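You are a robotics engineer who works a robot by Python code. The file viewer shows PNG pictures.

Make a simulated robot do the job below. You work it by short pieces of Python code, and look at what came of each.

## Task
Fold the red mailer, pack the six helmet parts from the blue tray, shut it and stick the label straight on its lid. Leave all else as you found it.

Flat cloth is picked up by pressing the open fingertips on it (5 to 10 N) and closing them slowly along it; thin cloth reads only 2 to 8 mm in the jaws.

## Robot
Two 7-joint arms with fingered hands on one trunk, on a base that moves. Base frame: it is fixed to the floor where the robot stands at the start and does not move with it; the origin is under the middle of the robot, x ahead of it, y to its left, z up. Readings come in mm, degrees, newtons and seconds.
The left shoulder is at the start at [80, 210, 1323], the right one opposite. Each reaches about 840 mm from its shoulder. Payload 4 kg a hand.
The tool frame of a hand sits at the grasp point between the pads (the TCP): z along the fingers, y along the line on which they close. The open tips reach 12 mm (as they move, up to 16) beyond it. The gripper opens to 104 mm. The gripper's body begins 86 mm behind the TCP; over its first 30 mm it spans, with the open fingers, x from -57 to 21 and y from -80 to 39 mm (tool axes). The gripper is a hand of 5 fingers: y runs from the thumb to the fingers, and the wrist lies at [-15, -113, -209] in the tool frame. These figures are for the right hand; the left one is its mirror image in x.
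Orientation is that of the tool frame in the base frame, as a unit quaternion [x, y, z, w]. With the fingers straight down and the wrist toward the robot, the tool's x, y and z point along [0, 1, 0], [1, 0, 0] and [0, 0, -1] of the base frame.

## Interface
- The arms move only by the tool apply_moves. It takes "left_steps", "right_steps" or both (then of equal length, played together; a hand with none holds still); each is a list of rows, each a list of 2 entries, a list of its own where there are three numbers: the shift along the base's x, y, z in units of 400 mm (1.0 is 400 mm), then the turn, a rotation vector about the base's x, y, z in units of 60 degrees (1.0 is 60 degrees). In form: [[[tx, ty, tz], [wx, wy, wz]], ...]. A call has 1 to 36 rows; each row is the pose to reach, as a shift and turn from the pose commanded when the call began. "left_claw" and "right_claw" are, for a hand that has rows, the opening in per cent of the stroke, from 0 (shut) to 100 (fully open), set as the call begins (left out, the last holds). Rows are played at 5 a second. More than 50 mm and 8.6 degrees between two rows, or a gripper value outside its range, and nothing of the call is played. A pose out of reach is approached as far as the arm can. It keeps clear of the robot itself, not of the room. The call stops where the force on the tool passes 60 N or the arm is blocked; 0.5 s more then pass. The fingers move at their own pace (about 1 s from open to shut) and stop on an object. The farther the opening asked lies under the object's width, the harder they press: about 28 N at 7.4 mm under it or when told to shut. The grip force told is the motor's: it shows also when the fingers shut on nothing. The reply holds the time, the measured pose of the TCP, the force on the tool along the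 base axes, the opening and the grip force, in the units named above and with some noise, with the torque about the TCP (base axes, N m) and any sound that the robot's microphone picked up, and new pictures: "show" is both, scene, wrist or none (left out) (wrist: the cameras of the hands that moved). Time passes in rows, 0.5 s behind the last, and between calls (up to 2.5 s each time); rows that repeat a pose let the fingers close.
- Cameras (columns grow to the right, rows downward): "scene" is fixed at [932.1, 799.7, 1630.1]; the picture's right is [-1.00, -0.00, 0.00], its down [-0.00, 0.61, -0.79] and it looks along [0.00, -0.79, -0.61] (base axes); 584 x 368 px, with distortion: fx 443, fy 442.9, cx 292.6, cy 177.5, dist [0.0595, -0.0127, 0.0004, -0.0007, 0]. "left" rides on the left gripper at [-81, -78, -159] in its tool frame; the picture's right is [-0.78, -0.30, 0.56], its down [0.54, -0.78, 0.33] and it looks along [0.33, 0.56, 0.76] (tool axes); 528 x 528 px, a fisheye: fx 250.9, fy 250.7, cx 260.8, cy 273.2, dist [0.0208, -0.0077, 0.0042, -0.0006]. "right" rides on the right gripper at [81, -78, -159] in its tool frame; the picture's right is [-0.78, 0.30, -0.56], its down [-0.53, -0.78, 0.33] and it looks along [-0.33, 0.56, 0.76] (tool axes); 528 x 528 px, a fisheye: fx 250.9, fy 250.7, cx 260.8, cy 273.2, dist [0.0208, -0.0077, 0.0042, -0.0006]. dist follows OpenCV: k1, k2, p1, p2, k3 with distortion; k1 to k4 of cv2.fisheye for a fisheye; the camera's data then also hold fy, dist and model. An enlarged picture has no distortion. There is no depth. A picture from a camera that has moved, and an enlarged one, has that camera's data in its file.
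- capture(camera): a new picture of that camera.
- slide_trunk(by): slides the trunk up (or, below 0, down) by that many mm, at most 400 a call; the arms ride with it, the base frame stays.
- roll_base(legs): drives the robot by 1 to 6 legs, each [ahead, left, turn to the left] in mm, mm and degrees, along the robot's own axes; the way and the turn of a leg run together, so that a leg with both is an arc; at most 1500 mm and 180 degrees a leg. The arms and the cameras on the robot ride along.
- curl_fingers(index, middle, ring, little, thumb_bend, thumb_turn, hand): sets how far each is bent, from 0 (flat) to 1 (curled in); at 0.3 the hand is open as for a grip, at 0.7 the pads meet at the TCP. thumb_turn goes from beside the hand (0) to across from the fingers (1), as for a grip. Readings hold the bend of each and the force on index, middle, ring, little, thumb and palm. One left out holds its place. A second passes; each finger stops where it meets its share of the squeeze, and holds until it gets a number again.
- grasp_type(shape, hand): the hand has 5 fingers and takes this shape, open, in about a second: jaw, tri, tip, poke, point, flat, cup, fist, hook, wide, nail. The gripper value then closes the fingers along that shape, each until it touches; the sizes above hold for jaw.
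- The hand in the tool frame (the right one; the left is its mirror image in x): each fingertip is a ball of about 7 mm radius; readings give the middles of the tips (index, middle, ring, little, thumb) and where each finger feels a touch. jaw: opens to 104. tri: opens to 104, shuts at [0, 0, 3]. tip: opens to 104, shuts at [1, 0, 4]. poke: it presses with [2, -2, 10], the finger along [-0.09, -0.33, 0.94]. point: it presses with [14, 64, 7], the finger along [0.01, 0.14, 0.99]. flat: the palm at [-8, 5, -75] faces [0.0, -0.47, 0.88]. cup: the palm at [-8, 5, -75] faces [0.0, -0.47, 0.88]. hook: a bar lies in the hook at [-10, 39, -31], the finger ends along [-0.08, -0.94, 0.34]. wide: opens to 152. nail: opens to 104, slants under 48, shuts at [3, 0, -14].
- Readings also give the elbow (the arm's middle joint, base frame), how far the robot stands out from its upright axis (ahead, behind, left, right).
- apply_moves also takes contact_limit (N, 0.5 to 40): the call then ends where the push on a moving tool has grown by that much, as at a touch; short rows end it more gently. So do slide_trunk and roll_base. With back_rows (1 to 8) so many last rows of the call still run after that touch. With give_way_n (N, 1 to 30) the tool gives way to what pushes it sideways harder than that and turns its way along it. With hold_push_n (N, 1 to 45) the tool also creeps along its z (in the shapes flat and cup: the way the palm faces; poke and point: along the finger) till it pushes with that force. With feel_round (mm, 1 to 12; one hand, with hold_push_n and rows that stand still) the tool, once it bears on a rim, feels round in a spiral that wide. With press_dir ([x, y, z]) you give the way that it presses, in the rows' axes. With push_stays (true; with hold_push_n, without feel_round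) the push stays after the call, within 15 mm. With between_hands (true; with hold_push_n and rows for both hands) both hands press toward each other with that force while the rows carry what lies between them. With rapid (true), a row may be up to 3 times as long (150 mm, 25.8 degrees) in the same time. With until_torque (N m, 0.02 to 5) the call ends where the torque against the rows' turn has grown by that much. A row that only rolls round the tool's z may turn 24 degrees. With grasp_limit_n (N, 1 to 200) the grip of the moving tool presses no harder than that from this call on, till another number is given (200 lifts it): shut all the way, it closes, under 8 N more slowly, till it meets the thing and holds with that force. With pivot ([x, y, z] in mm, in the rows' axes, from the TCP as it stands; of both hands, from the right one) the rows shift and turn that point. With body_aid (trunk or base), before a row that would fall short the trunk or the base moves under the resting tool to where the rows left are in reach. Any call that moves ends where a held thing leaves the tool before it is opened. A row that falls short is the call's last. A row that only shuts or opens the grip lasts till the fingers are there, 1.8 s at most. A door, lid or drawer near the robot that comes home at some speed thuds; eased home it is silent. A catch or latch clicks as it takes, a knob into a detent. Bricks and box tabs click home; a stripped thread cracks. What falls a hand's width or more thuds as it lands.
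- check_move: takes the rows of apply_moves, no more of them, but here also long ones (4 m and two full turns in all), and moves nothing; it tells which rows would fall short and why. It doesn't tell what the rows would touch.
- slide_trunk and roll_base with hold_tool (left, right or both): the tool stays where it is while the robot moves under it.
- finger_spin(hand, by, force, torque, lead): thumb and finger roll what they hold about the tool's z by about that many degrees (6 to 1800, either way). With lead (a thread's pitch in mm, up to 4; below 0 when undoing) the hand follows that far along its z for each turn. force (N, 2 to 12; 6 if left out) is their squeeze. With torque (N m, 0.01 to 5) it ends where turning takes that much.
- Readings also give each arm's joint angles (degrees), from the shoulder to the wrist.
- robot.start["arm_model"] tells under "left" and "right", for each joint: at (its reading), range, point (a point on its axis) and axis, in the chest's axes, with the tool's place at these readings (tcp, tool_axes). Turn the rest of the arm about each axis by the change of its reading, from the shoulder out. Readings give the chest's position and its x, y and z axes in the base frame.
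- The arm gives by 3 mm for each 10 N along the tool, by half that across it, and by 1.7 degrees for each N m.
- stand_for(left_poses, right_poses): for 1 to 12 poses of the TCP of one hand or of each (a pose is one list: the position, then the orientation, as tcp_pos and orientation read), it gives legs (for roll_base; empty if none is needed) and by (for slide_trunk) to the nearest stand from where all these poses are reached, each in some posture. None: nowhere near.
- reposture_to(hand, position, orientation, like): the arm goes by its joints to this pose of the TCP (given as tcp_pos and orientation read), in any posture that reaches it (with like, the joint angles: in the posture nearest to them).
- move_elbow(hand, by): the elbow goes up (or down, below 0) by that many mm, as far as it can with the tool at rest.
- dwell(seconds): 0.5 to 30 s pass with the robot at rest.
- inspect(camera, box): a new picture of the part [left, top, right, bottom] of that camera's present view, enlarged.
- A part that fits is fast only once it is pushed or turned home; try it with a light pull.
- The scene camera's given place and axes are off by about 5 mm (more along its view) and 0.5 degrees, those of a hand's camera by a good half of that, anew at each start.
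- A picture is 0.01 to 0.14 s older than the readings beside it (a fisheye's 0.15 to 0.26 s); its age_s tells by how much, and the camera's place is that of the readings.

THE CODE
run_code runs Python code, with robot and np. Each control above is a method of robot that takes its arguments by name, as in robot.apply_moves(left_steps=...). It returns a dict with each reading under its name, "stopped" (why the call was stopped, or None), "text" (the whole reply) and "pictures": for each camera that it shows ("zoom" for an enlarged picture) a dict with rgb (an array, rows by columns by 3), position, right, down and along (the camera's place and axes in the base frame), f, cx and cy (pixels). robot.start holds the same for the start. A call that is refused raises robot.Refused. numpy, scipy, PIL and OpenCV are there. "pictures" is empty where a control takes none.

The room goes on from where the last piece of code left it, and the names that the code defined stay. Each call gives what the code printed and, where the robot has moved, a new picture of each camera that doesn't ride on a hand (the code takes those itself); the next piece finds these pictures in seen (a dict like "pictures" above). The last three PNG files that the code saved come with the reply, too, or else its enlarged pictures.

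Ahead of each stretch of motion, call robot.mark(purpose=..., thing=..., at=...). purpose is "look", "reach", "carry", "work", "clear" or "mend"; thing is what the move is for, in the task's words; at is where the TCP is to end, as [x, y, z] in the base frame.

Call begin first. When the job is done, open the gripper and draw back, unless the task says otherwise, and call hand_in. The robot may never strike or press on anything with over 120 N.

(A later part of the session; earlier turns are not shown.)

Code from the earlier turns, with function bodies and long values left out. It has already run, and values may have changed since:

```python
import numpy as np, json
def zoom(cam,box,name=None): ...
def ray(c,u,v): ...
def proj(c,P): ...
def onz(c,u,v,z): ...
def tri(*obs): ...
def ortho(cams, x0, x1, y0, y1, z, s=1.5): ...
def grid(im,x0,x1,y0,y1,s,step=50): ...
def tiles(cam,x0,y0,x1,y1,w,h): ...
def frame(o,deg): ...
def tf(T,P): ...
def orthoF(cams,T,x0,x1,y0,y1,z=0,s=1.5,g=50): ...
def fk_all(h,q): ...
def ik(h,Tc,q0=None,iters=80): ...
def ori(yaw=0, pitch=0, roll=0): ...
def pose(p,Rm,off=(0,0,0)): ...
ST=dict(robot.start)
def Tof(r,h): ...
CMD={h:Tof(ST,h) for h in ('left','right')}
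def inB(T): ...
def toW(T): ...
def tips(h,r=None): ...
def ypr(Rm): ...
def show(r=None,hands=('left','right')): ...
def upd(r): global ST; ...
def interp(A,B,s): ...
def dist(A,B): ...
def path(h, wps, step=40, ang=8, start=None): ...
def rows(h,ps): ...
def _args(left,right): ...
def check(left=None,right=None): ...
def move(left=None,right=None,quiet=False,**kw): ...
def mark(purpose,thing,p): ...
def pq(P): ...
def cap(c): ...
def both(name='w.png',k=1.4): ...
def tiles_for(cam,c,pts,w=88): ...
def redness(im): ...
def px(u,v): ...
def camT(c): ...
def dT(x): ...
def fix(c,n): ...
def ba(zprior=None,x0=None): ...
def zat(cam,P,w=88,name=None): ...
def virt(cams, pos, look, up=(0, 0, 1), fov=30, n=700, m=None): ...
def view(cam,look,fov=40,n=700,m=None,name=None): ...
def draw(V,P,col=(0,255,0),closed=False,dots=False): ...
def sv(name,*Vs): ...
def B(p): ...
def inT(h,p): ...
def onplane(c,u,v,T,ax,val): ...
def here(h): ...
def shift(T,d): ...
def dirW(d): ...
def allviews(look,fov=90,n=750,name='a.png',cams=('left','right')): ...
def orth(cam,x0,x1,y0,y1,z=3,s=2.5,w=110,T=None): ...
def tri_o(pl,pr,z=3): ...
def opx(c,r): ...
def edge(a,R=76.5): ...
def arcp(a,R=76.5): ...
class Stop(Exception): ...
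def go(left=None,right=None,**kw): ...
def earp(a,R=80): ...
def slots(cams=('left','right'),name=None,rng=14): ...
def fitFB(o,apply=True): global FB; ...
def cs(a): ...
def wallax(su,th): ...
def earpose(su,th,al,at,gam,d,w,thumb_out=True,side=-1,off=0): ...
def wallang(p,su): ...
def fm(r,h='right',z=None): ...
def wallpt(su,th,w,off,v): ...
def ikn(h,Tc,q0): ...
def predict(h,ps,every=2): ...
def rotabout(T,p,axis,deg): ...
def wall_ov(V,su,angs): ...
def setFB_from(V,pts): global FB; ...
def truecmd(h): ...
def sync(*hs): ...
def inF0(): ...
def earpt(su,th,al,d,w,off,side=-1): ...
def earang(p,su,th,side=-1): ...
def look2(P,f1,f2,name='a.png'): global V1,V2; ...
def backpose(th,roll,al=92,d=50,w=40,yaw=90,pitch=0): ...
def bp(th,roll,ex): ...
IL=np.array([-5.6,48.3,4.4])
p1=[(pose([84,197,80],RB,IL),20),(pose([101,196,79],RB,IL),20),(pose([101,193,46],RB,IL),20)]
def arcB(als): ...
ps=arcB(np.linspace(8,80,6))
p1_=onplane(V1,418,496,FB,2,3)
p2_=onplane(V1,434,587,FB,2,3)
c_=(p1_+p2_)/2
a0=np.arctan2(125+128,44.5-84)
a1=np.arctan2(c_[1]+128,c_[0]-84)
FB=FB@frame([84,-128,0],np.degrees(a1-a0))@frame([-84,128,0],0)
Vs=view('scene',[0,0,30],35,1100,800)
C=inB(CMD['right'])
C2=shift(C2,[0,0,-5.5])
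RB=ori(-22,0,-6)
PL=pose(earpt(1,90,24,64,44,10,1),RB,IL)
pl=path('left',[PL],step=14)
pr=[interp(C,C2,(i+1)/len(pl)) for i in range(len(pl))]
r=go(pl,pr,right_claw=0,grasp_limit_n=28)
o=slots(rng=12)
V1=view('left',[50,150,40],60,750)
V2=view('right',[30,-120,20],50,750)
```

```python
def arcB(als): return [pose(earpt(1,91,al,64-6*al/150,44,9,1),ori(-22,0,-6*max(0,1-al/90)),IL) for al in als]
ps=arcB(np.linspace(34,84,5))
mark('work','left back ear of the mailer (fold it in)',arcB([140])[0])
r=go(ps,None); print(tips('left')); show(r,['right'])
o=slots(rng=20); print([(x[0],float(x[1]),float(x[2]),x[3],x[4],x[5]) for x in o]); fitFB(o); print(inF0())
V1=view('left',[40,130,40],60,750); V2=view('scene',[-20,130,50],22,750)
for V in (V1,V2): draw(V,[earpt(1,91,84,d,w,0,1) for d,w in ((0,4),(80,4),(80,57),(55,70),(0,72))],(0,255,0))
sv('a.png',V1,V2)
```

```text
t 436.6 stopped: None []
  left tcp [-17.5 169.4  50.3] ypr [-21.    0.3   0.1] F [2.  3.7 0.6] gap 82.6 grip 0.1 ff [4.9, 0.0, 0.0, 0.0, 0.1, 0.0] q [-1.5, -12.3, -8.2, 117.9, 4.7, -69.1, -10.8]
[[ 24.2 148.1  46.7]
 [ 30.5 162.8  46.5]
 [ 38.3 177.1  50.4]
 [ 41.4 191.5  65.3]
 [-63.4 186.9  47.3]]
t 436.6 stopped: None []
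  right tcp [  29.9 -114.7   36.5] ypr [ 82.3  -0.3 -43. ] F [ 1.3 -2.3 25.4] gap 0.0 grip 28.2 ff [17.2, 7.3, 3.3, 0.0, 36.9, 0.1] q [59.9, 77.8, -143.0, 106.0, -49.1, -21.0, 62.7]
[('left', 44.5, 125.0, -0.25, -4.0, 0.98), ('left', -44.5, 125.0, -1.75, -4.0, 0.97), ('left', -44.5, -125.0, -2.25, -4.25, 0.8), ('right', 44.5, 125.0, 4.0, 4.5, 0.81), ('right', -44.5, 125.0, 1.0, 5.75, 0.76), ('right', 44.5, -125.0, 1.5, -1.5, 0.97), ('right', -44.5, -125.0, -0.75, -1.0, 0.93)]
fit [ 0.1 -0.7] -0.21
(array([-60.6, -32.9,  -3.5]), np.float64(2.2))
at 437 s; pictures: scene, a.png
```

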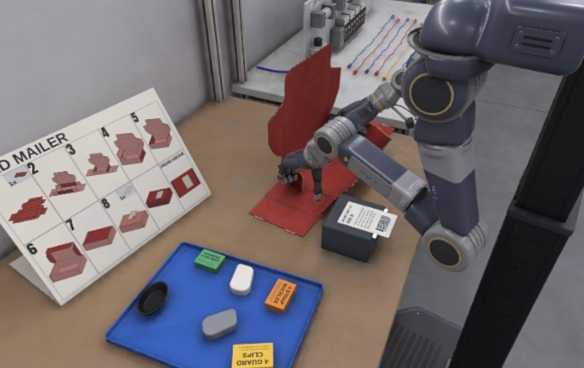

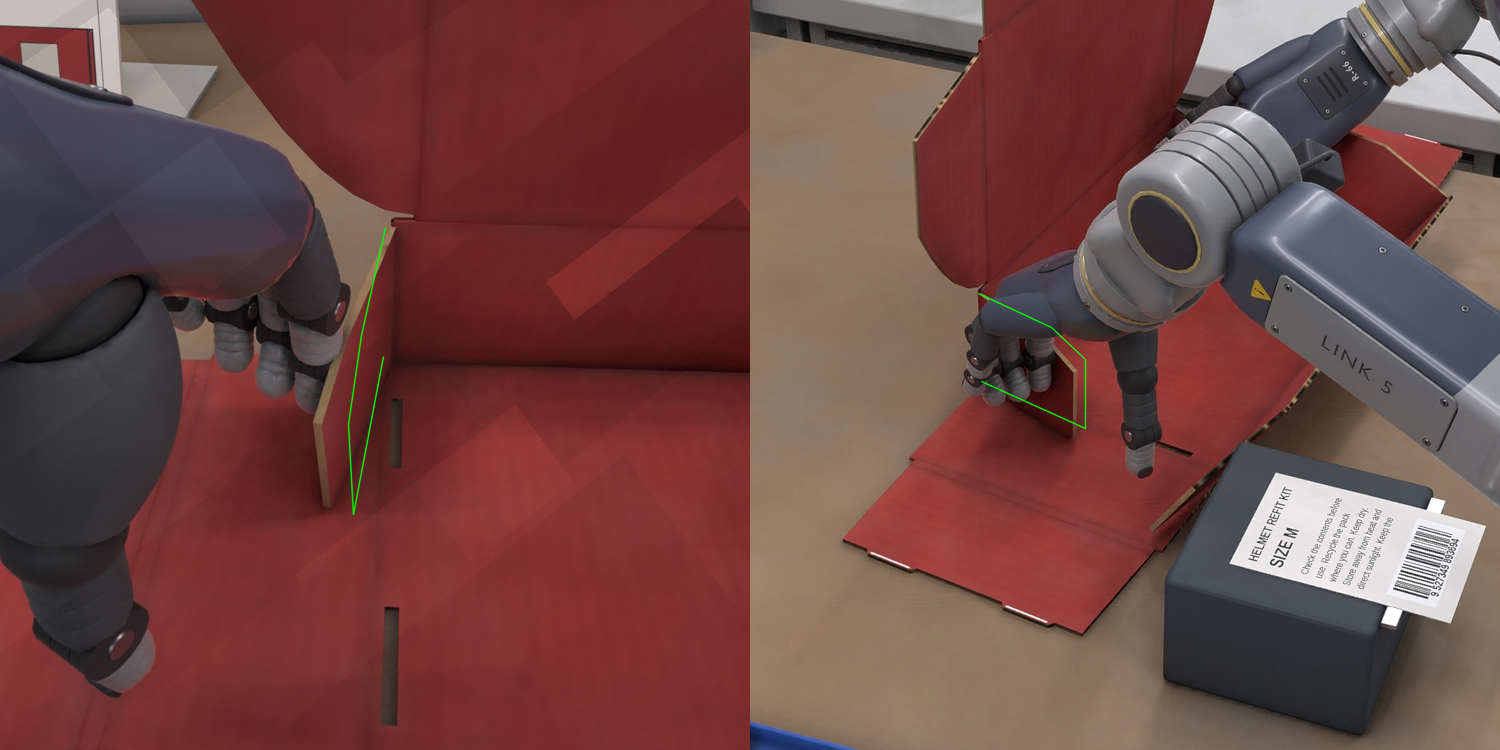

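```python
ps=arcB(np.linspace(94,140,5))
r=move(ps,None,contact_limit=8); print(tips('left')); show(r,['right'])
o=slots(rng=20); print([(x[0],float(x[1]),float(x[2]),x[3],x[4],x[5]) for x in o]); fitFB(o); print(inF0())
V1=view('left',[50,90,40],60,750); V2=view('right',[40,90,40],40,750)
for V in (V1,V2):
    for al,col in ((135,(0,255,0)),(150,(255,255,0))): draw(V,[earpt(1,91,al,d,w,0,1) for d,w in ((0,4),(80,4),(80,57),(55,70),(0,72))],col)
sv('a.png',V1,V2)
```

```text
t 438.4 stopped: stopped in row 3 (left hand): the force on the tool changed by as much as was asked; the commanded pose now lies on the row's line, as far along as the tool got []
  left tcp [-19.6 148.8  49.1] ypr [-20.9   0.    0.4] F [-0.2  0.5 -0.6] gap 83.0 grip 0.0 ff [0.7, 0.1, 0.0, 0.0, 0.0, 0.0] q [-3.5, -11.4, -11.5, 117.4, 0.8, -69.4, -5.7]
[[ 24.7 121.   44.7]
 [ 28.3 142.4  45.1]
 [ 36.1 156.6  49.1]
 [ 39.2 170.9  64.1]
 [-65.6 166.3  46.3]]
t 438.4 stopped: stopped in row 3 (left hand): the force on the tool changed by as much as was asked; the commanded pose now lies on the row's line, as far along as the tool got []
  right tcp [  32.1 -115.3   39. ] ypr [ 82.2  -0.1 -43.5] F [-0.3 -1.2  3.4] gap 0.0 grip 28.0 ff [17.6, 6.1, 1.9, 0.0, 27.0, 0.0] q [60.1, 77.9, -143.0, 106.4, -48.8, -21.6, 62.3]
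[('left', 44.5, 125.0, 0.25, -13.25, 0.61), ('left', -44.5, 125.0, -1.25, -9.75, 0.97), ('left', -44.5, -125.0, -5.25, -10.0, 0.82), ('right', -44.5, 125.0, 0.5, -7.5, 0.75), ('right', 44.5, -125.0, -3.5, -9.75, 0.96), ('right', -44.5, -125.0, -4.5, -8.25, 0.96)]
fit [ -2.3 -10. ] -1.04
(array([-62.5, -43. ,  -3.5]), np.float64(1.2))
at 438 s; pictures: scene, a.png
```

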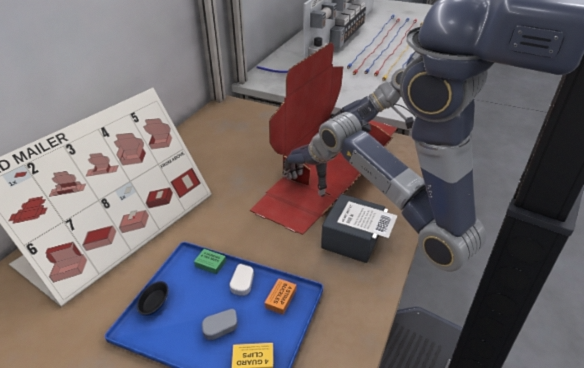

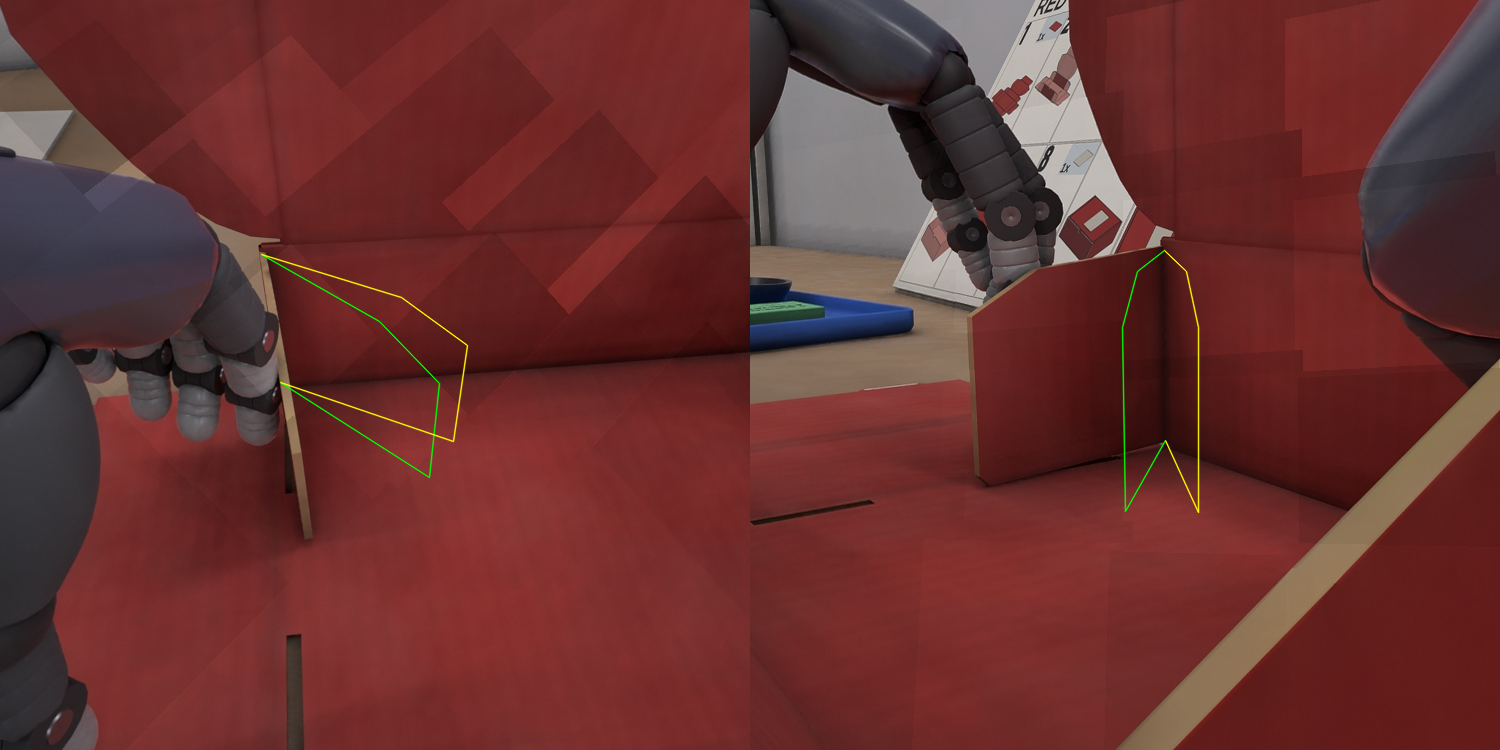

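```python
sync(); print(inB(CMD['right'])[:3,3], tips('left')[0], tips('right'))
ps=arcB(np.linspace(106,142,4))
r=move(ps,None,contact_limit=4); print(tips('left')); show(r,['right'])
o=slots(rng=20); print([(x[0],float(x[1]),float(x[2]),x[3],x[4],x[5]) for x in o]); fitFB(o); print(inF0())
V1=view('left',[50,90,40],60,750); V2=view('right',[40,90,40],40,750)
for V in (V1,V2):
    for al,col in ((135,(0,255,0)),(150,(255,255,0))): draw(V,[earpt(1,91,al,d,w,0,1) for d,w in ((0,4),(80,4),(80,57),(55,70),(0,72))],col)
sv('a.png',V1,V2)
```

```text
[  35.5 -103.2   37. ] [ 24.6 131.4  44.7] [[  35.5 -100.6   31.6]
 [  47.9 -104.8   46.1]
 [  54.5 -108.    58.3]
 [  63.5  -66.5   76.1]
 [  36.2 -113.5   37.7]]
t 441.1 stopped: None []
  left tcp [ -4.2 111.4  48.9] ypr [-22.1  -0.2   0.9] F [-0.5 -0.7 -0.1] gap 82.7 grip 0.1 ff [0.0, 1.0, 0.0, 0.1, 0.0, 0.0] q [-7.7, -4.3, -17.6, 111.7, -4.1, -70.9, 2.9]
[[ 38.3  87.6  44.9]
 [ 43.6 104.1  44.8]
 [ 51.7 118.1  49. ]
 [ 55.1 132.2  64.1]
 [-49.8 129.9  46.3]]
t 441.1 stopped: None []
  right tcp [  36.5 -104.4   38.9] ypr [ 83.1  -0.1 -43.5] F [-0.3 -1.4  3.9] gap 0.0 grip 28.2 ff [17.9, 6.1, 1.9, 0.0, 27.2, 0.1] q [60.2, 77.8, -143.0, 106.4, -49.0, -21.6, 62.3]
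[('left', 44.5, 125.0, 1.25, 0.0, 0.97), ('left', -44.5, 125.0, 0.0, -0.25, 0.98), ('left', -44.5, -125.0, 0.0, 0.0, 0.86), ('right', 44.5, 125.0, 2.0, 2.5, 0.67), ('right', -44.5, 125.0, 0.75, 2.75, 0.74), ('right', 44.5, -125.0, 0.75, 0.5, 0.98), ('right', -44.5, -125.0, 0.0, 0.25, 0.96)]
fit [0.6 0.8] -0.13
(array([-61.9, -42.1,  -3.5]), np.float64(1.0))
at 441 s; pictures: scene, a.png
```

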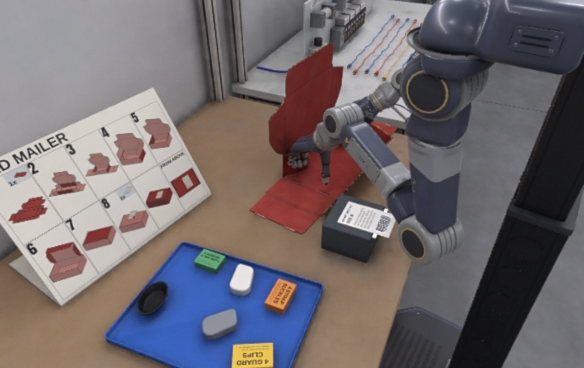

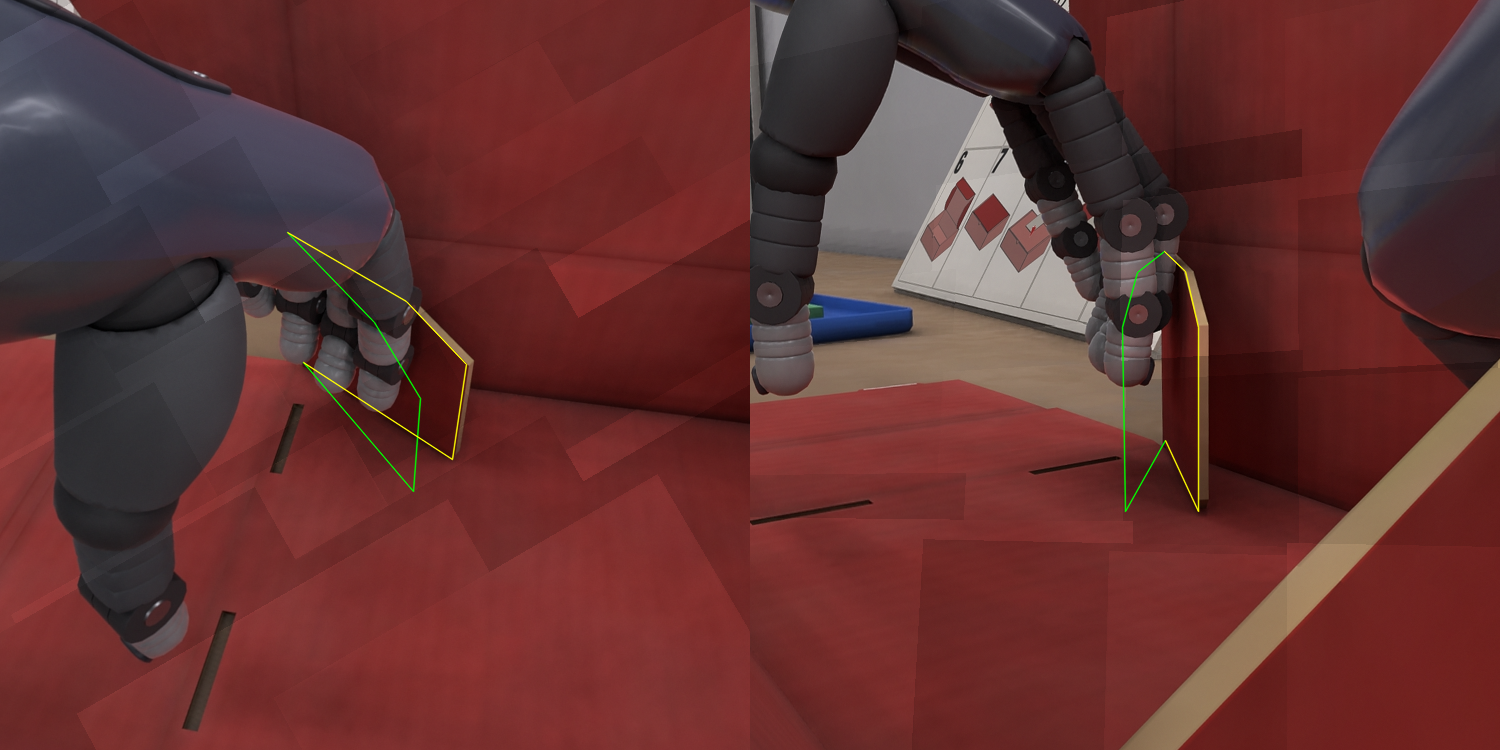

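```python
RP=ori(-9,15,0)
p1=[(pose([34,76,84],ori(-17,5,0),IL),22),(pose([52,52,82],ori(-10,13,0),IL),25),(pose([72,52,67],RP,IL),25),(pose([103,50,66],RP,IL),11)]
mark('mend','mailer (swing it clear of the printer)',p1[-1][0])
ps=path('left',p1); predict('left',ps,3)
r=go(ps,None); print(tips('left'),ST['left_touch']); show(r,['right'])
FB=FB@frame([84,-128,0],-9)@frame([-84,128,0],0)
o=slots(rng=16); print([(x[0],float(x[1]),float(x[2]),x[3],x[4],x[5]) for x in o]); fitFB(o); print(inF0())
V1=view('scene',[-20,60,50],28,750); V2=view('right',[0,0,40],100,750)
EO=((0,4),(80,4),(80,57),(55,70),(0,72))
for V in (V1,V2):
    draw(V,[earpt(1,91,90,d,w,0,1) for d,w in EO],(0,255,0)); draw(V,[earpt(-1,61,0,d,w,0,1) for d,w in EO],(0,255,255)); draw(V,[earpt(-1,61,90,d,w,0,-1) for d,w in EO],(0,255,255))
sv('a.png',V1,V2)
```

```text
2 [-12.  -6. -24. 115. -19. -66.  22.] elbow [-367.  287.  150.] wrist [-140.  129.  269.] 0.0
5 [-13.  -5. -26. 106. -30. -57.  35.] elbow [-359.  287.  149.] wrist [-134.  105.  232.] 0.0
8 [-12.   1. -25. 102. -26. -57.  34.] elbow [-331.  280.  147.] wrist [-103.  103.  231.] 0.0
t 443.3 stopped: None []
  left tcp [57.2 63.5 57.8] ypr [-8.8 14.7  1. ] F [-0.4  0.7 -0.8] gap 83.6 grip 0.1 ff [0.0, 0.8, 0.0, 0.0, 0.0, 0.1] q [-13.0, 1.2, -25.3, 101.5, -27.5, -58.4, 34.4]
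[[103.4  50.   66.3]
 [105.4  66.6  65.8]
 [108.5  82.9  70.6]
 [104.9  98.   84.7]
 [ 10.9  70.8  42.6]] [None, [9.9, 65.1, -8.0], None, None, None]
t 443.3 stopped: None []
  right tcp [  36.5 -105.3   38.8] ypr [ 83.1  -0.1 -43.7] F [-0.5 -1.5  4.3] gap 0.0 grip 27.7 ff [17.6, 7.0, 2.4, 0.1, 28.0, 0.1] q [60.2, 77.8, -143.0, 106.4, -49.0, -21.6, 62.2]
[('left', -44.5, 125.0, 8.75, 3.75, 0.93), ('right', 44.5, -125.0, 1.5, 1.5, 0.95), ('right', -44.5, -125.0, 1.0, 4.25, 0.93)]
fit [5.  2.7] -1.67
(array([-35.7, -28.2,  -3.5]), np.float64(-9.6))
at 443 s; pictures: scene, a.png
```

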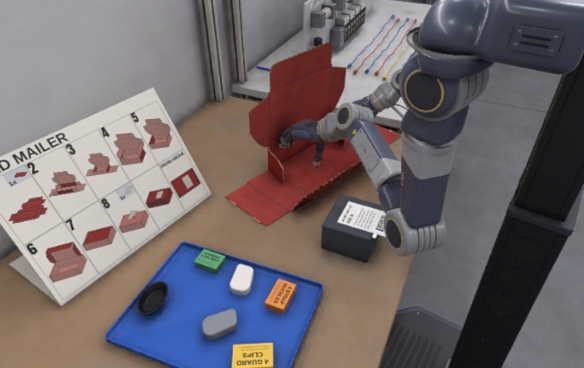

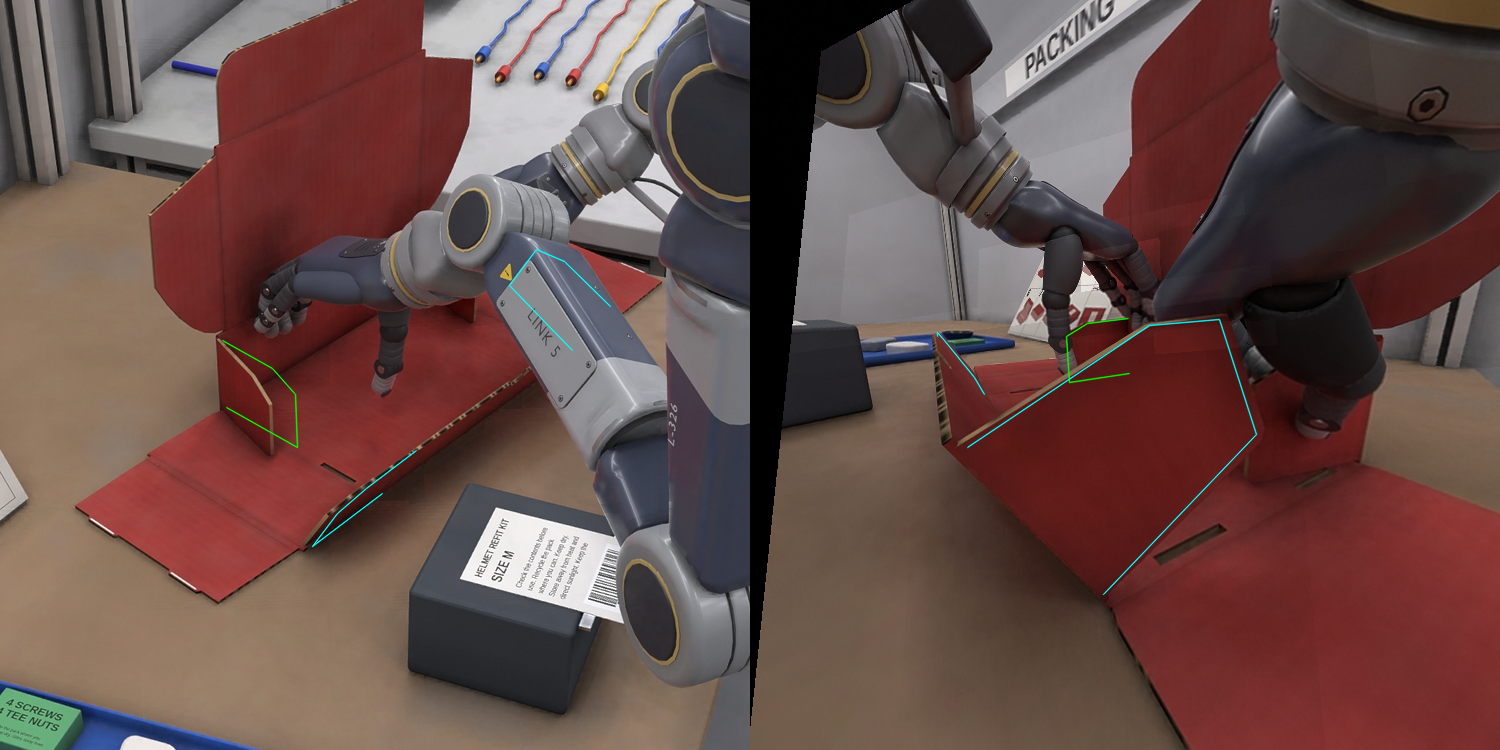

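```python
TL_=np.array([-0.3,-49,3.0])
p2=[pose([-45,105,88],ori(-10,15,0),TL_), pose([-122,178,90],ori(-12,12,0),TL_),(pose([-141,187,72],ori(-12,10,0),TL_),25),(pose([-137,187,48],ori(-12,10,0),TL_),25)]
pl=path('left',p2); C=inB(CMD['right']); pr=[shift(C,[0,0,-7*min(1,(i+1)/4)]) for i in range(len(pl))]
predict('left',pl,3)
mark('reach','left front ear of the mailer',p2[-1][0])
r=go(pl,pr); print(tips('left'))
o=slots(rng=12); print([(x[0],float(x[1]),float(x[2]),x[3],x[4],x[5]) for x in o]); fitFB(o); print(inF0())
V1=view('left',[-60,150,30],80,750); V2=view('scene',[-60,150,50],18,750)
for V in (V1,V2):
    draw(V,[earpt(1,91,70,d,w,0,1) for d,w in EO],(0,255,0)); draw(V,[earpt(-1,61,0,d,w,0,1) for d,w in EO],(0,255,255))
sv('a.png',V1,V2)
```

```text
2 [ -2.  -9. -13. 119.   4. -60.  -8.] elbow [-453.  181.  153.] wrist [-180.  165.  279.] 0.0
5 [  3. -20.  -1. 127.  20. -63. -26.] elbow [-505.  158.  171.] wrist [-230.  219.  277.] 0.0
7 [  3. -23.  -0. 122.  22. -57. -30.] elbow [-517.  155.  177.] wrist [-232.  223.  246.] 0.0
!! off right 7.1 1.5
t 446.0 stopped: None []
  left tcp [-91.8 176.3  60.1] ypr [-11.8   9.6   1.1] F [-0.4 -0.9  0.5] gap 83.1 grip 0.0 ff [0.1, 0.1, 0.0, 0.0, 0.1, 0.1] q [1.6, -22.7, -0.4, 122.3, 19.3, -56.9, -28.2]
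  right tcp [  32.7 -113.1   36.6] ypr [ 93.8  -0.1 -44.3] F [ 1.7 -3.1 19.5] gap 0.0 grip 28.1 ff [17.5, 10.3, 2.0, 0.0, 30.5, 0.1] q [60.6, 76.9, -142.9, 105.8, -49.9, -21.7, 62.0]
[[ -45.8  160.3   64.4]
 [ -43.   176.8   63.9]
 [ -38.6  192.8   68.6]
 [ -40.3  207.8   83.3]
 [-138.8  186.2   49.1]]
[('left', 44.5, 125.0, 5.75, -0.5, 0.96), ('left', -44.5, 125.0, 4.25, 1.25, 0.96), ('left', -44.5, -125.0, -0.75, 1.25, 0.8), ('right', 44.5, -125.0, 3.5, 1.5, 0.95), ('right', -44.5, -125.0, 2.0, 3.0, 0.96)]
fit [3.3 1.2] -0.78
(array([-32.3, -27.6,  -3.5]), np.float64(-10.4))
at 446 s; pictures: scene, a.png
```

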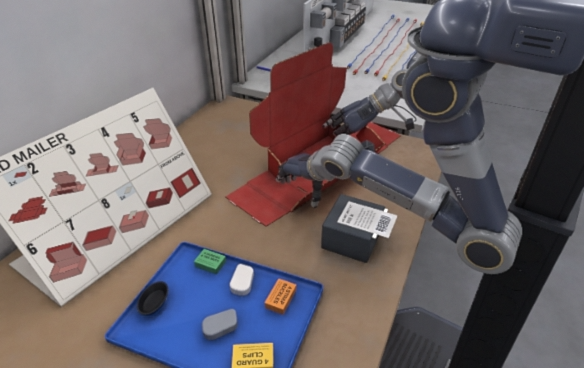

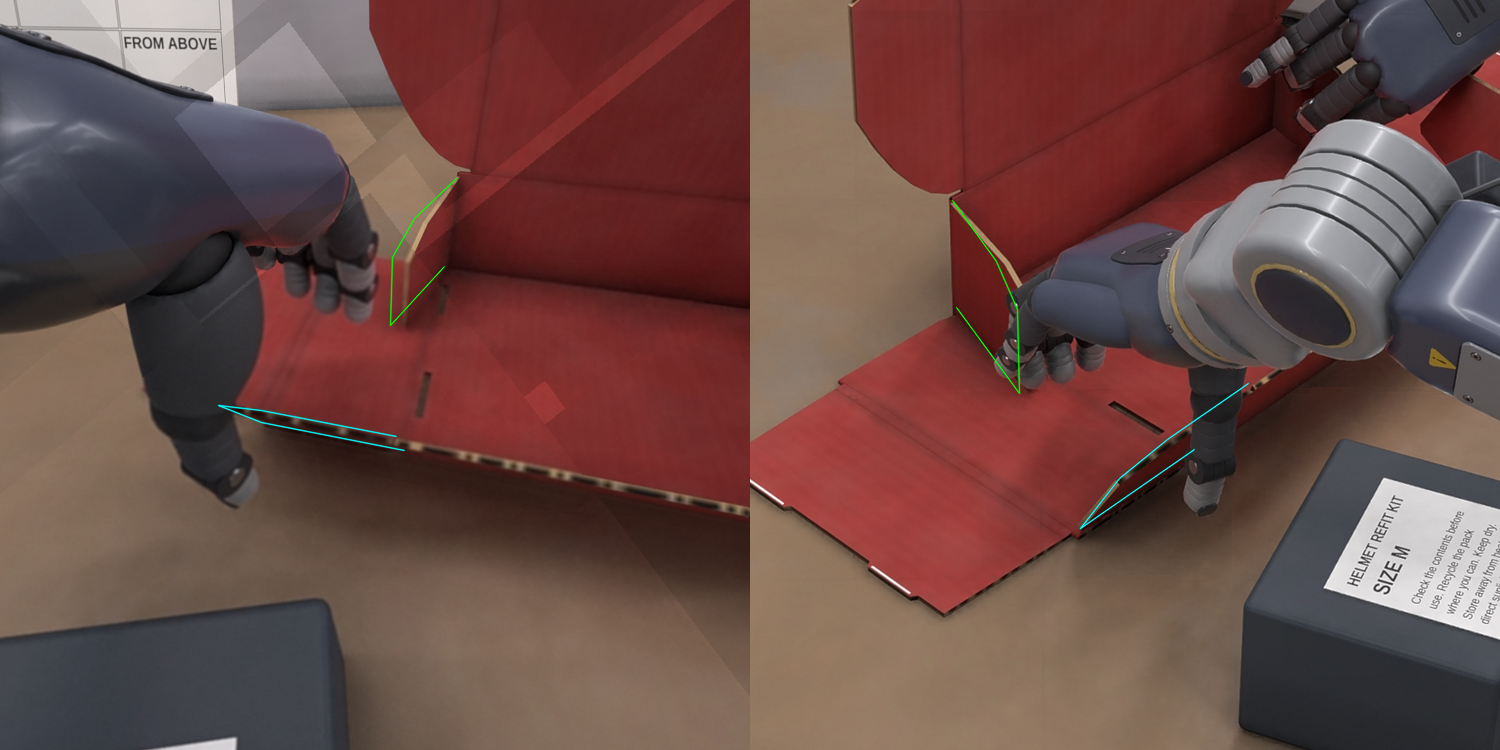

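```python
def arcF(als,th=61):
    return [pose(earpt(-1,th,al,np.interp(al,[0,90,170],[60,57,55]),np.interp(al,[0,45,170],[56,44,42]),np.interp(al,[0,45],[13,9]),1),ori(-12,np.interp(al,[0,50,115,170],[10,24,24,12]),0),TL_) for al in als]
ps=arcF(np.linspace(4,100,9))
mark('work','left front ear of the mailer (fold it in)',arcF([168])[0])
r=go(ps,None); print(tips('left')); show(r,['right'])
o=slots(rng=16); print([(x[0],float(x[1]),float(x[2]),x[3],x[4],x[5]) for x in o]); fitFB(o); print(inF0())
V1=view('left',[-60,110,40],80,750); V2=view('scene',[-40,120,50],18,750)
for V in (V1,V2):
    for th,col in ((61,(0,255,255)),(71,(255,255,0))): draw(V,[earpt(-1,th,100,d,w,0,1) for d,w in EO],col)
sv('a.png',V1,V2)
```

```text
t 448.4 stopped: None []
  left tcp [-12.1 118.2  90.9] ypr [-11.6  23.5   0.8] F [ 0.1  0.2 -0.4] gap 81.0 grip 0.0 ff [0.0, 0.0, 0.1, 0.0, 0.8, 0.0] q [-0.7, -13.8, -11.4, 114.5, 11.9, -41.8, -17.5]
[[ 31.4 102.7 106.7]
 [ 34.4 119.1 106. ]
 [ 37.7 135.5 110.8]
 [ 32.8 151.2 123.8]
 [-53.9 127.2  68.9]]
t 448.4 stopped: None []
  right tcp [  30.9 -113.8   36.6] ypr [ 94.6  -0.1 -44.3] F [-0.3 -2.7 19.3] gap 0.0 grip 28.2 ff [17.6, 9.8, 2.0, 0.1, 30.5, 0.1] q [60.6, 76.9, -142.9, 105.8, -49.9, -21.7, 62.0]
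[('left', 44.5, 125.0, -2.25, -1.5, 0.97), ('left', -44.5, 125.0, -3.5, -2.0, 0.63), ('left', -44.5, -125.0, -4.5, -0.5, 0.92), ('right', 44.5, -125.0, 2.0, 1.0, 0.96), ('right', -44.5, -125.0, 0.25, 1.0, 0.96)]
fit [-1.8 -0.3] 0.45
(array([-34.1, -27.6,  -3.5]), np.float64(-10.0))
at 448 s; pictures: scene, a.png
```

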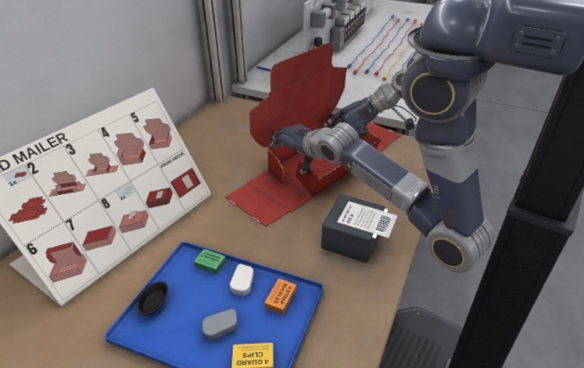

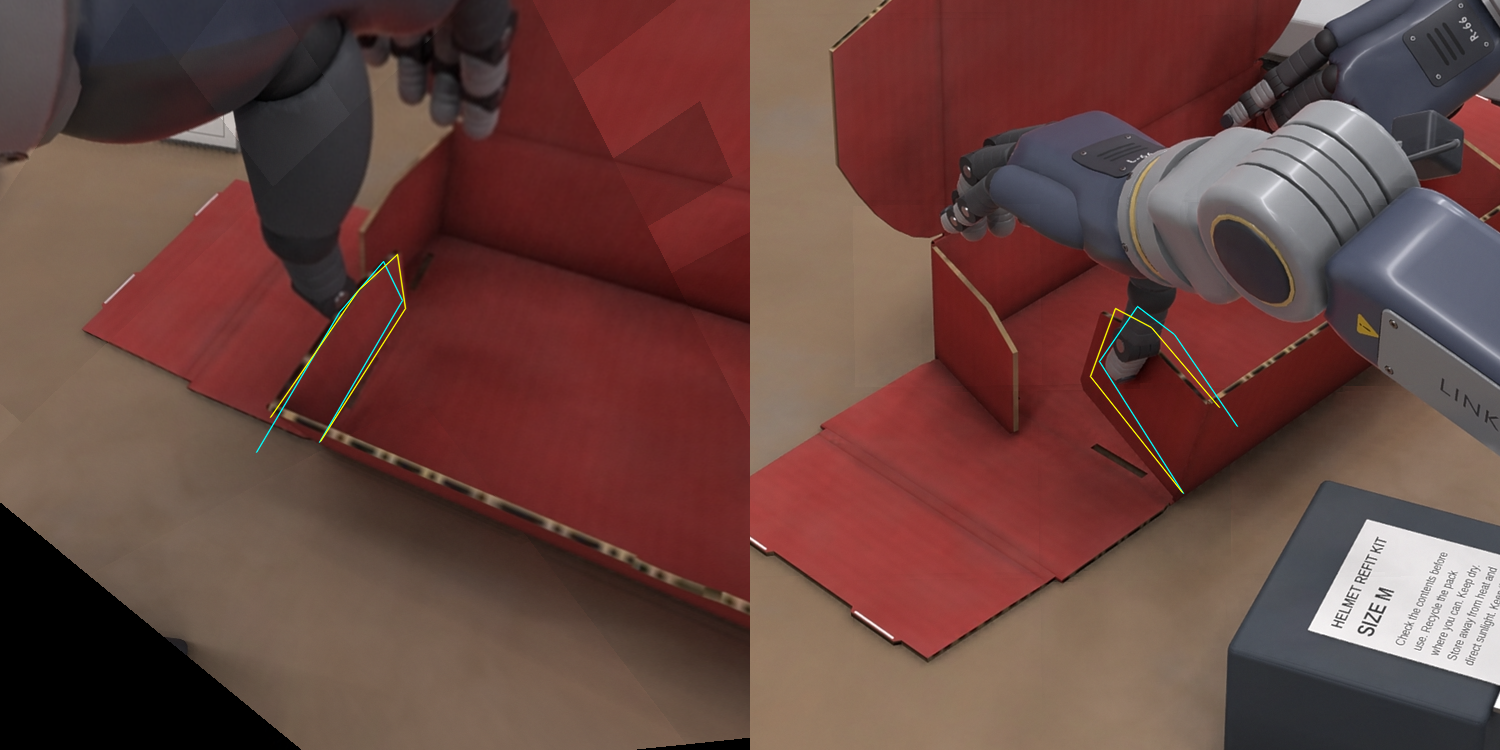

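```python
ps=[arcF([al],th)[0] for al,th in zip(np.linspace(112,166,5),(66,66,65,64,63))]
r=go(ps,None); print(tips('left'),ST['left_touch'])
V1=view('left',[-85,90,50],60,750); V2=view('right',[-85,90,50],30,750)
for V in (V1,V2):
    for th,col in ((63,(0,255,255)),(53,(255,255,0))): draw(V,[earpt(-1,th,166,d,w,0,1) for d,w in EO],col); 
    wall_ov(V,-1,[63,53])
sv('a.png',V1,V2)
```

```text
t 449.9 stopped: None []
  left tcp [-35.   68.6  61.3] ypr [-12.2  12.2   1.2] F [0.3 1.  0.4] gap 83.8 grip 0.1 ff [0.1, 0.0, 0.1, 0.0, 0.6, 0.0] q [-2.6, -10.6, -24.0, 112.9, -7.5, -53.9, 2.5]
[[ 10.6  52.3  67.8]
 [ 13.6  68.8  67.3]
 [ 17.8  84.8  72.1]
 [ 15.6  99.9  86.5]
 [-80.2  78.7  48.1]] [None, None, None, None, [-3.9, -54.1, 10.2]]
at 450 s; pictures: scene, a.png
```

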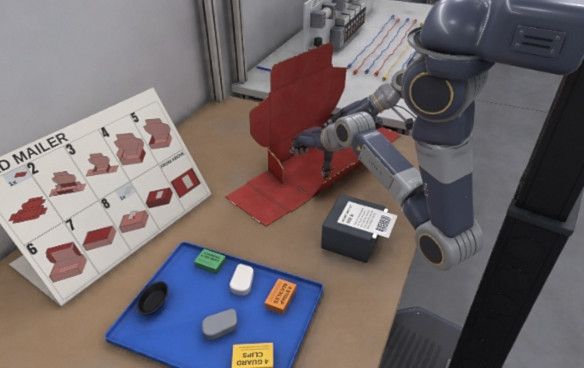

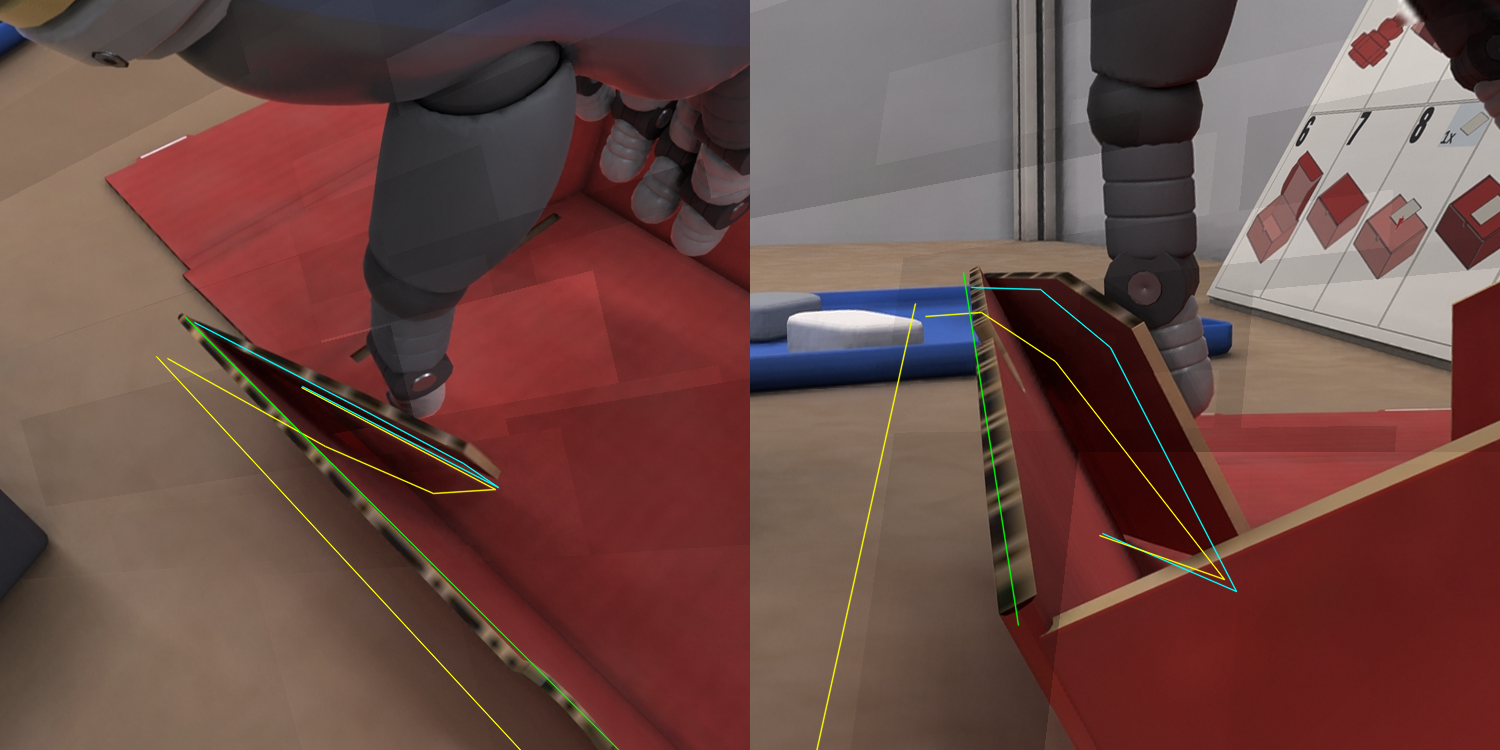

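```python
back=[arcF([al],th)[0] for al,th in zip(np.linspace(148,84,6),(63,63,63,62,62,62))]
PALM=np.array([16,22,-66.])
for yaw in (-85,-70):
    hov=pose([-50,140,125],ori(yaw,28,0),PALM); fin=pose([0,135,72],ori(yaw,28,0),PALM)
    up=pose([-62,165,100],ori(-30,24,0),TL_)
    ps=back+path('left',[up,hov],start=back[-1])
    print(yaw,len(ps),hov[:3,3]); check(ps+[fin],None); predict('left',ps+path('left',[fin],start=hov),4)
```

```text
-85 16 [-64.9 127.1  56.4]
every row is in reach
left fingertips at the last pose, as now bent (base frame): [[896.0, -172.0, 901.0], [909.0, -183.0, 901.0], [922.0, -192.0, 905.0], [939.0, -195.0, 917.0], [955.0, -110.0, 857.0]]
3 [ -1. -14. -13. 114.  10. -40. -15.] elbow [-485.  172.  162.] wrist [-193.  163.  234.] 0.0
7 [ -1. -10.   3. 116.  39. -57. -43.] elbow [-464.  171.  156.] wrist [-187.  231.  256.] 0.0
11 [  3.   1.  12. 101.  61. -87. -73.] elbow [-403.  177.  147.] wrist [-143.  301.  233.] 0.0
15 [   5.   15.   10.   78.   62. -110.  -96.] elbow [-336.  196.  153.] wrist [-67. 326. 188.] 0.0
17 [   4.   23.    9.   57.   58. -101. -106.] elbow [-294.  207.  165.] wrist [-17. 321. 135.] 0.0
-70 15 [-61.1 123.7  56.4]
every row is in reach
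left fingertips at the last pose, as now bent (base frame): [[906.0, -185.0, 901.0], [921.0, -192.0, 901.0], [936.0, -197.0, 905.0], [953.0, -196.0, 917.0], [946.0, -109.0, 857.0]]
3 [ -1. -14. -13. 114.  10. -40. -15.] elbow [-485.  172.  162.] wrist [-193.  163.  234.] 0.0
7 [ -1. -10.   3. 116.  39. -57. -43.] elbow [-464.  171.  156.] wrist [-187.  231.  256.] 0.0
11 [  2.  -2.  11. 103.  60. -82. -72.] elbow [-420.  174.  148.] wrist [-155.  292.  228.] 0.0
15 [  3.   9.  11.  79.  63. -94. -93.] elbow [-363.  187.  148.] wrist [-90. 313. 161.] 0.0
16 [  2.  14.  11.  69.  62. -90. -98.] elbow [-341.  192.  152.] wrist [-65. 310. 135.] 0.0
at 450 s; pictures: scene
```

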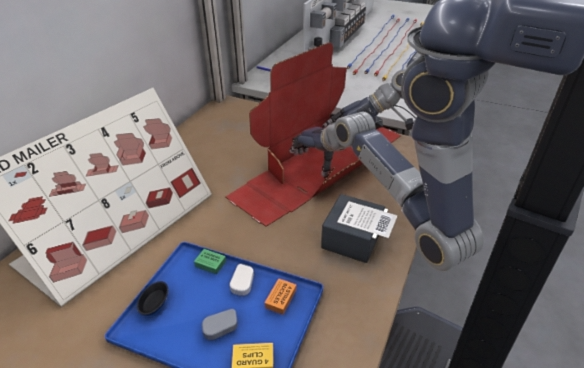

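```python
hov=pose([-46,150,155],ori(-80,28,0),PALM)
up=pose([-66,168,76],ori(-35,26,0),TL_)
ps=back+path('left',[up,hov],start=back[-1])
mark('reach','both left ears of the mailer (to hold the walls up)',hov)
r=go(ps,None); print(tips('left'))
r=upd(robot.grasp_type(shape='flat',hand='left')); show(r); print(r['left_fingertips']); print(tips('left'))
o=slots(rng=12); print([(x[0],float(x[1]),float(x[2]),x[3],x[4],x[5]) for x in o]); fitFB(o); print(inF0())
V1=view('left',[-20,110,70],90,750); V2=view('scene',[-30,130,90],20,750)
for V in (V1,V2):
    draw(V,[earpt(1,91,76,d,w,0,1) for d,w in EO],(0,255,0)); draw(V,[earpt(-1,62,90,d,w,0,1) for d,w in EO],(0,255,255))
sv('a.png',V1,V2)
V3=view('right',[-30,130,110],40,1000,700); draw(V3,tips('left'),(0,255,255),dots=True); sv('b.png',V3)
```

```text
t 453.7 stopped: None []
  left tcp [-58.  135.8  86.4] ypr [-79.7  27.7   1.2] F [-0.1 -0.2 -0.7] gap 80.8 grip 0.0 ff [0.0, 0.0, 0.0, 0.0, 0.0, 0.0] q [3.6, 13.7, 13.7, 86.0, 63.0, -109.5, -90.1]
[[-56.5  90.8 105.4]
 [-40.1  94.1 104.9]
 [-23.9  97.5 109.7]
 [-11.4 108.8 122.2]
 [-64.8 176.3  61.3]]
t 454.6 stopped: None []
  left tcp [-58.  135.7  86.4] ypr [-79.5  27.6   1.2] F [-0.4 -0.5  0. ] gap 96.0 grip 0.1 ff [0.0, 0.1, 0.1, 0.0, 0.1, 0.0] q [3.6, 13.7, 13.7, 86.0, 63.0, -109.5, -90.0]
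  right tcp [  31.8 -113.7   36.4] ypr [ 94.2  -0.  -44.2] F [-0. -2. 21.] gap 0.0 grip 28.1 ff [17.7, 9.8, 1.9, 0.0, 30.7, 0.0] q [60.6, 76.9, -142.9, 105.9, -49.9, -21.7, 62.0]
[[-11.6, 93.9, -22.6], [10.9, 104.1, -16.8], [32.2, 92.1, -17.6], [52.9, 70.7, -30.0], [-47.4, 53.5, -45.1]]
[[ -57.5   61.7  149.6]
 [ -33.3   54.3  149.7]
 [ -14.2   69.   145.3]
 [   1.6   97.   146.8]
 [-101.2  100.7  150.1]]
[('left', -44.5, 125.0, 1.25, -0.75, 0.89), ('right', 44.5, -125.0, 2.75, 0.75, 0.96), ('right', -44.5, -125.0, 1.25, 1.75, 0.97)]
fit [1.6 0.6] 0.17
(array([-32.4, -27.2,  -3.5]), np.float64(-9.8))
at 455 s; pictures: scene, a.png, b.png
```

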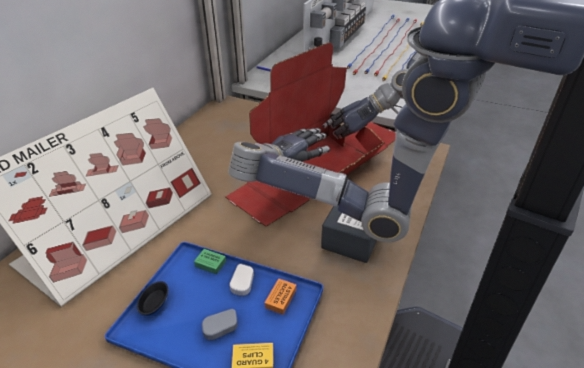

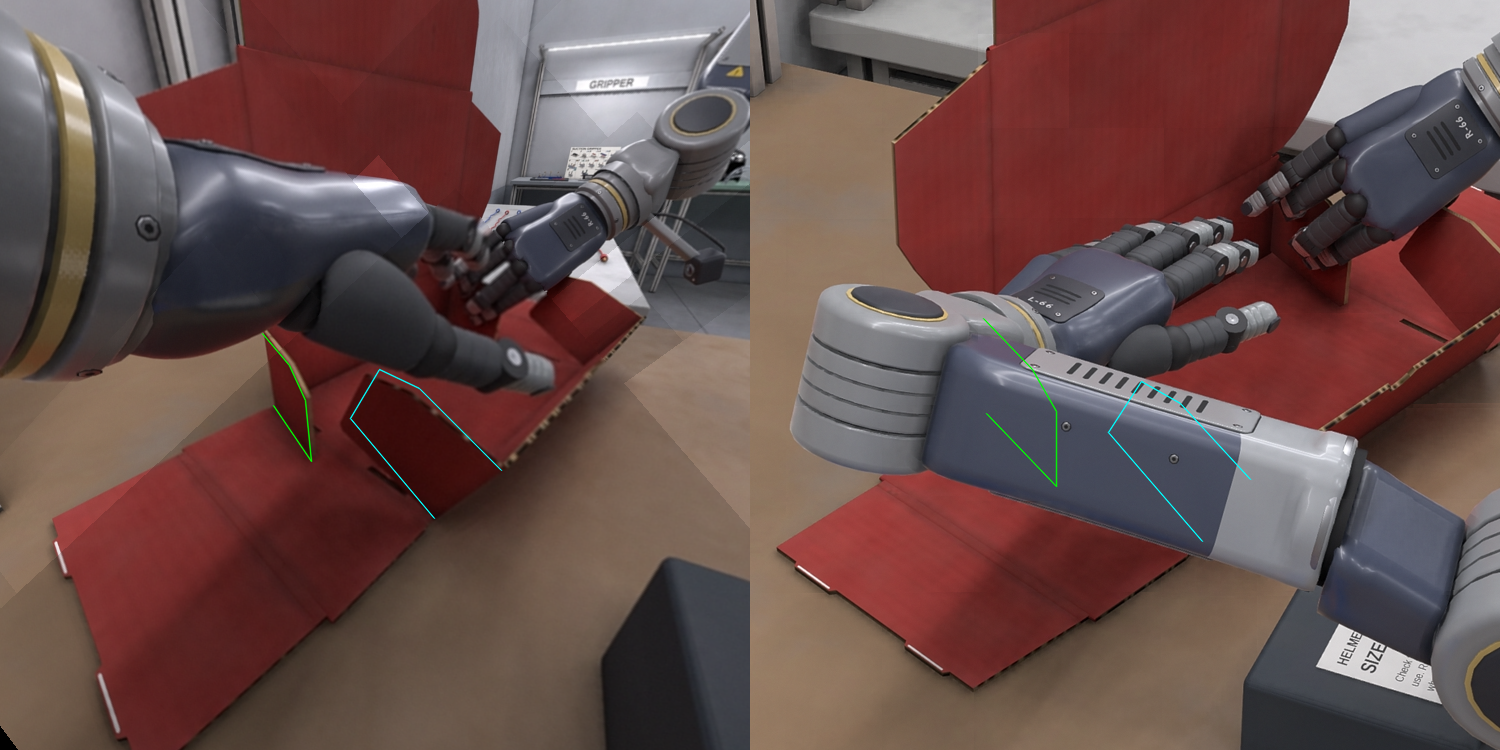

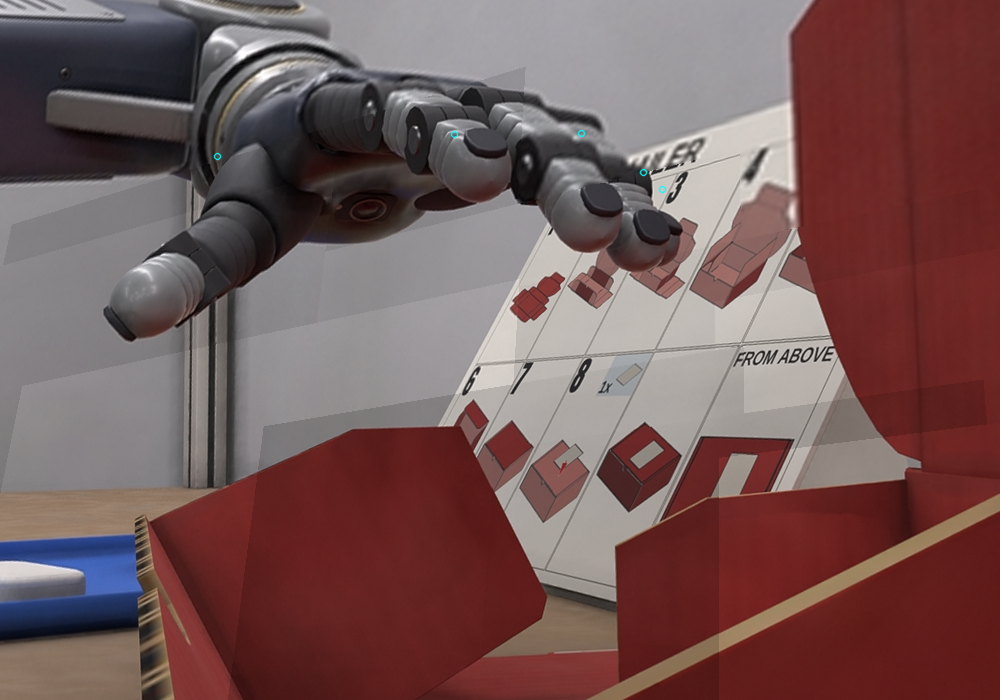

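```python
V3=view('right',[-30,130,130],34,1000,600); draw(V3,tips('left'),(0,255,255),dots=True)
for hh,col in ((155,(0,255,0)),(145,(255,255,0)),(135,(255,0,255))): draw(V3,[[-100,140,hh],[20,140,hh]],col)
sv('b.png',V3)
V1=view('left',[-46,140,145],70,750); draw(V1,tips('left'),(0,255,255),dots=True); V2=view('scene',[-40,130,140],14,750); draw(V2,tips('left'),(0,255,255),dots=True); sv('a.png',V1,V2)
```

```text
at 455 s; pictures: b.png, a.png
```

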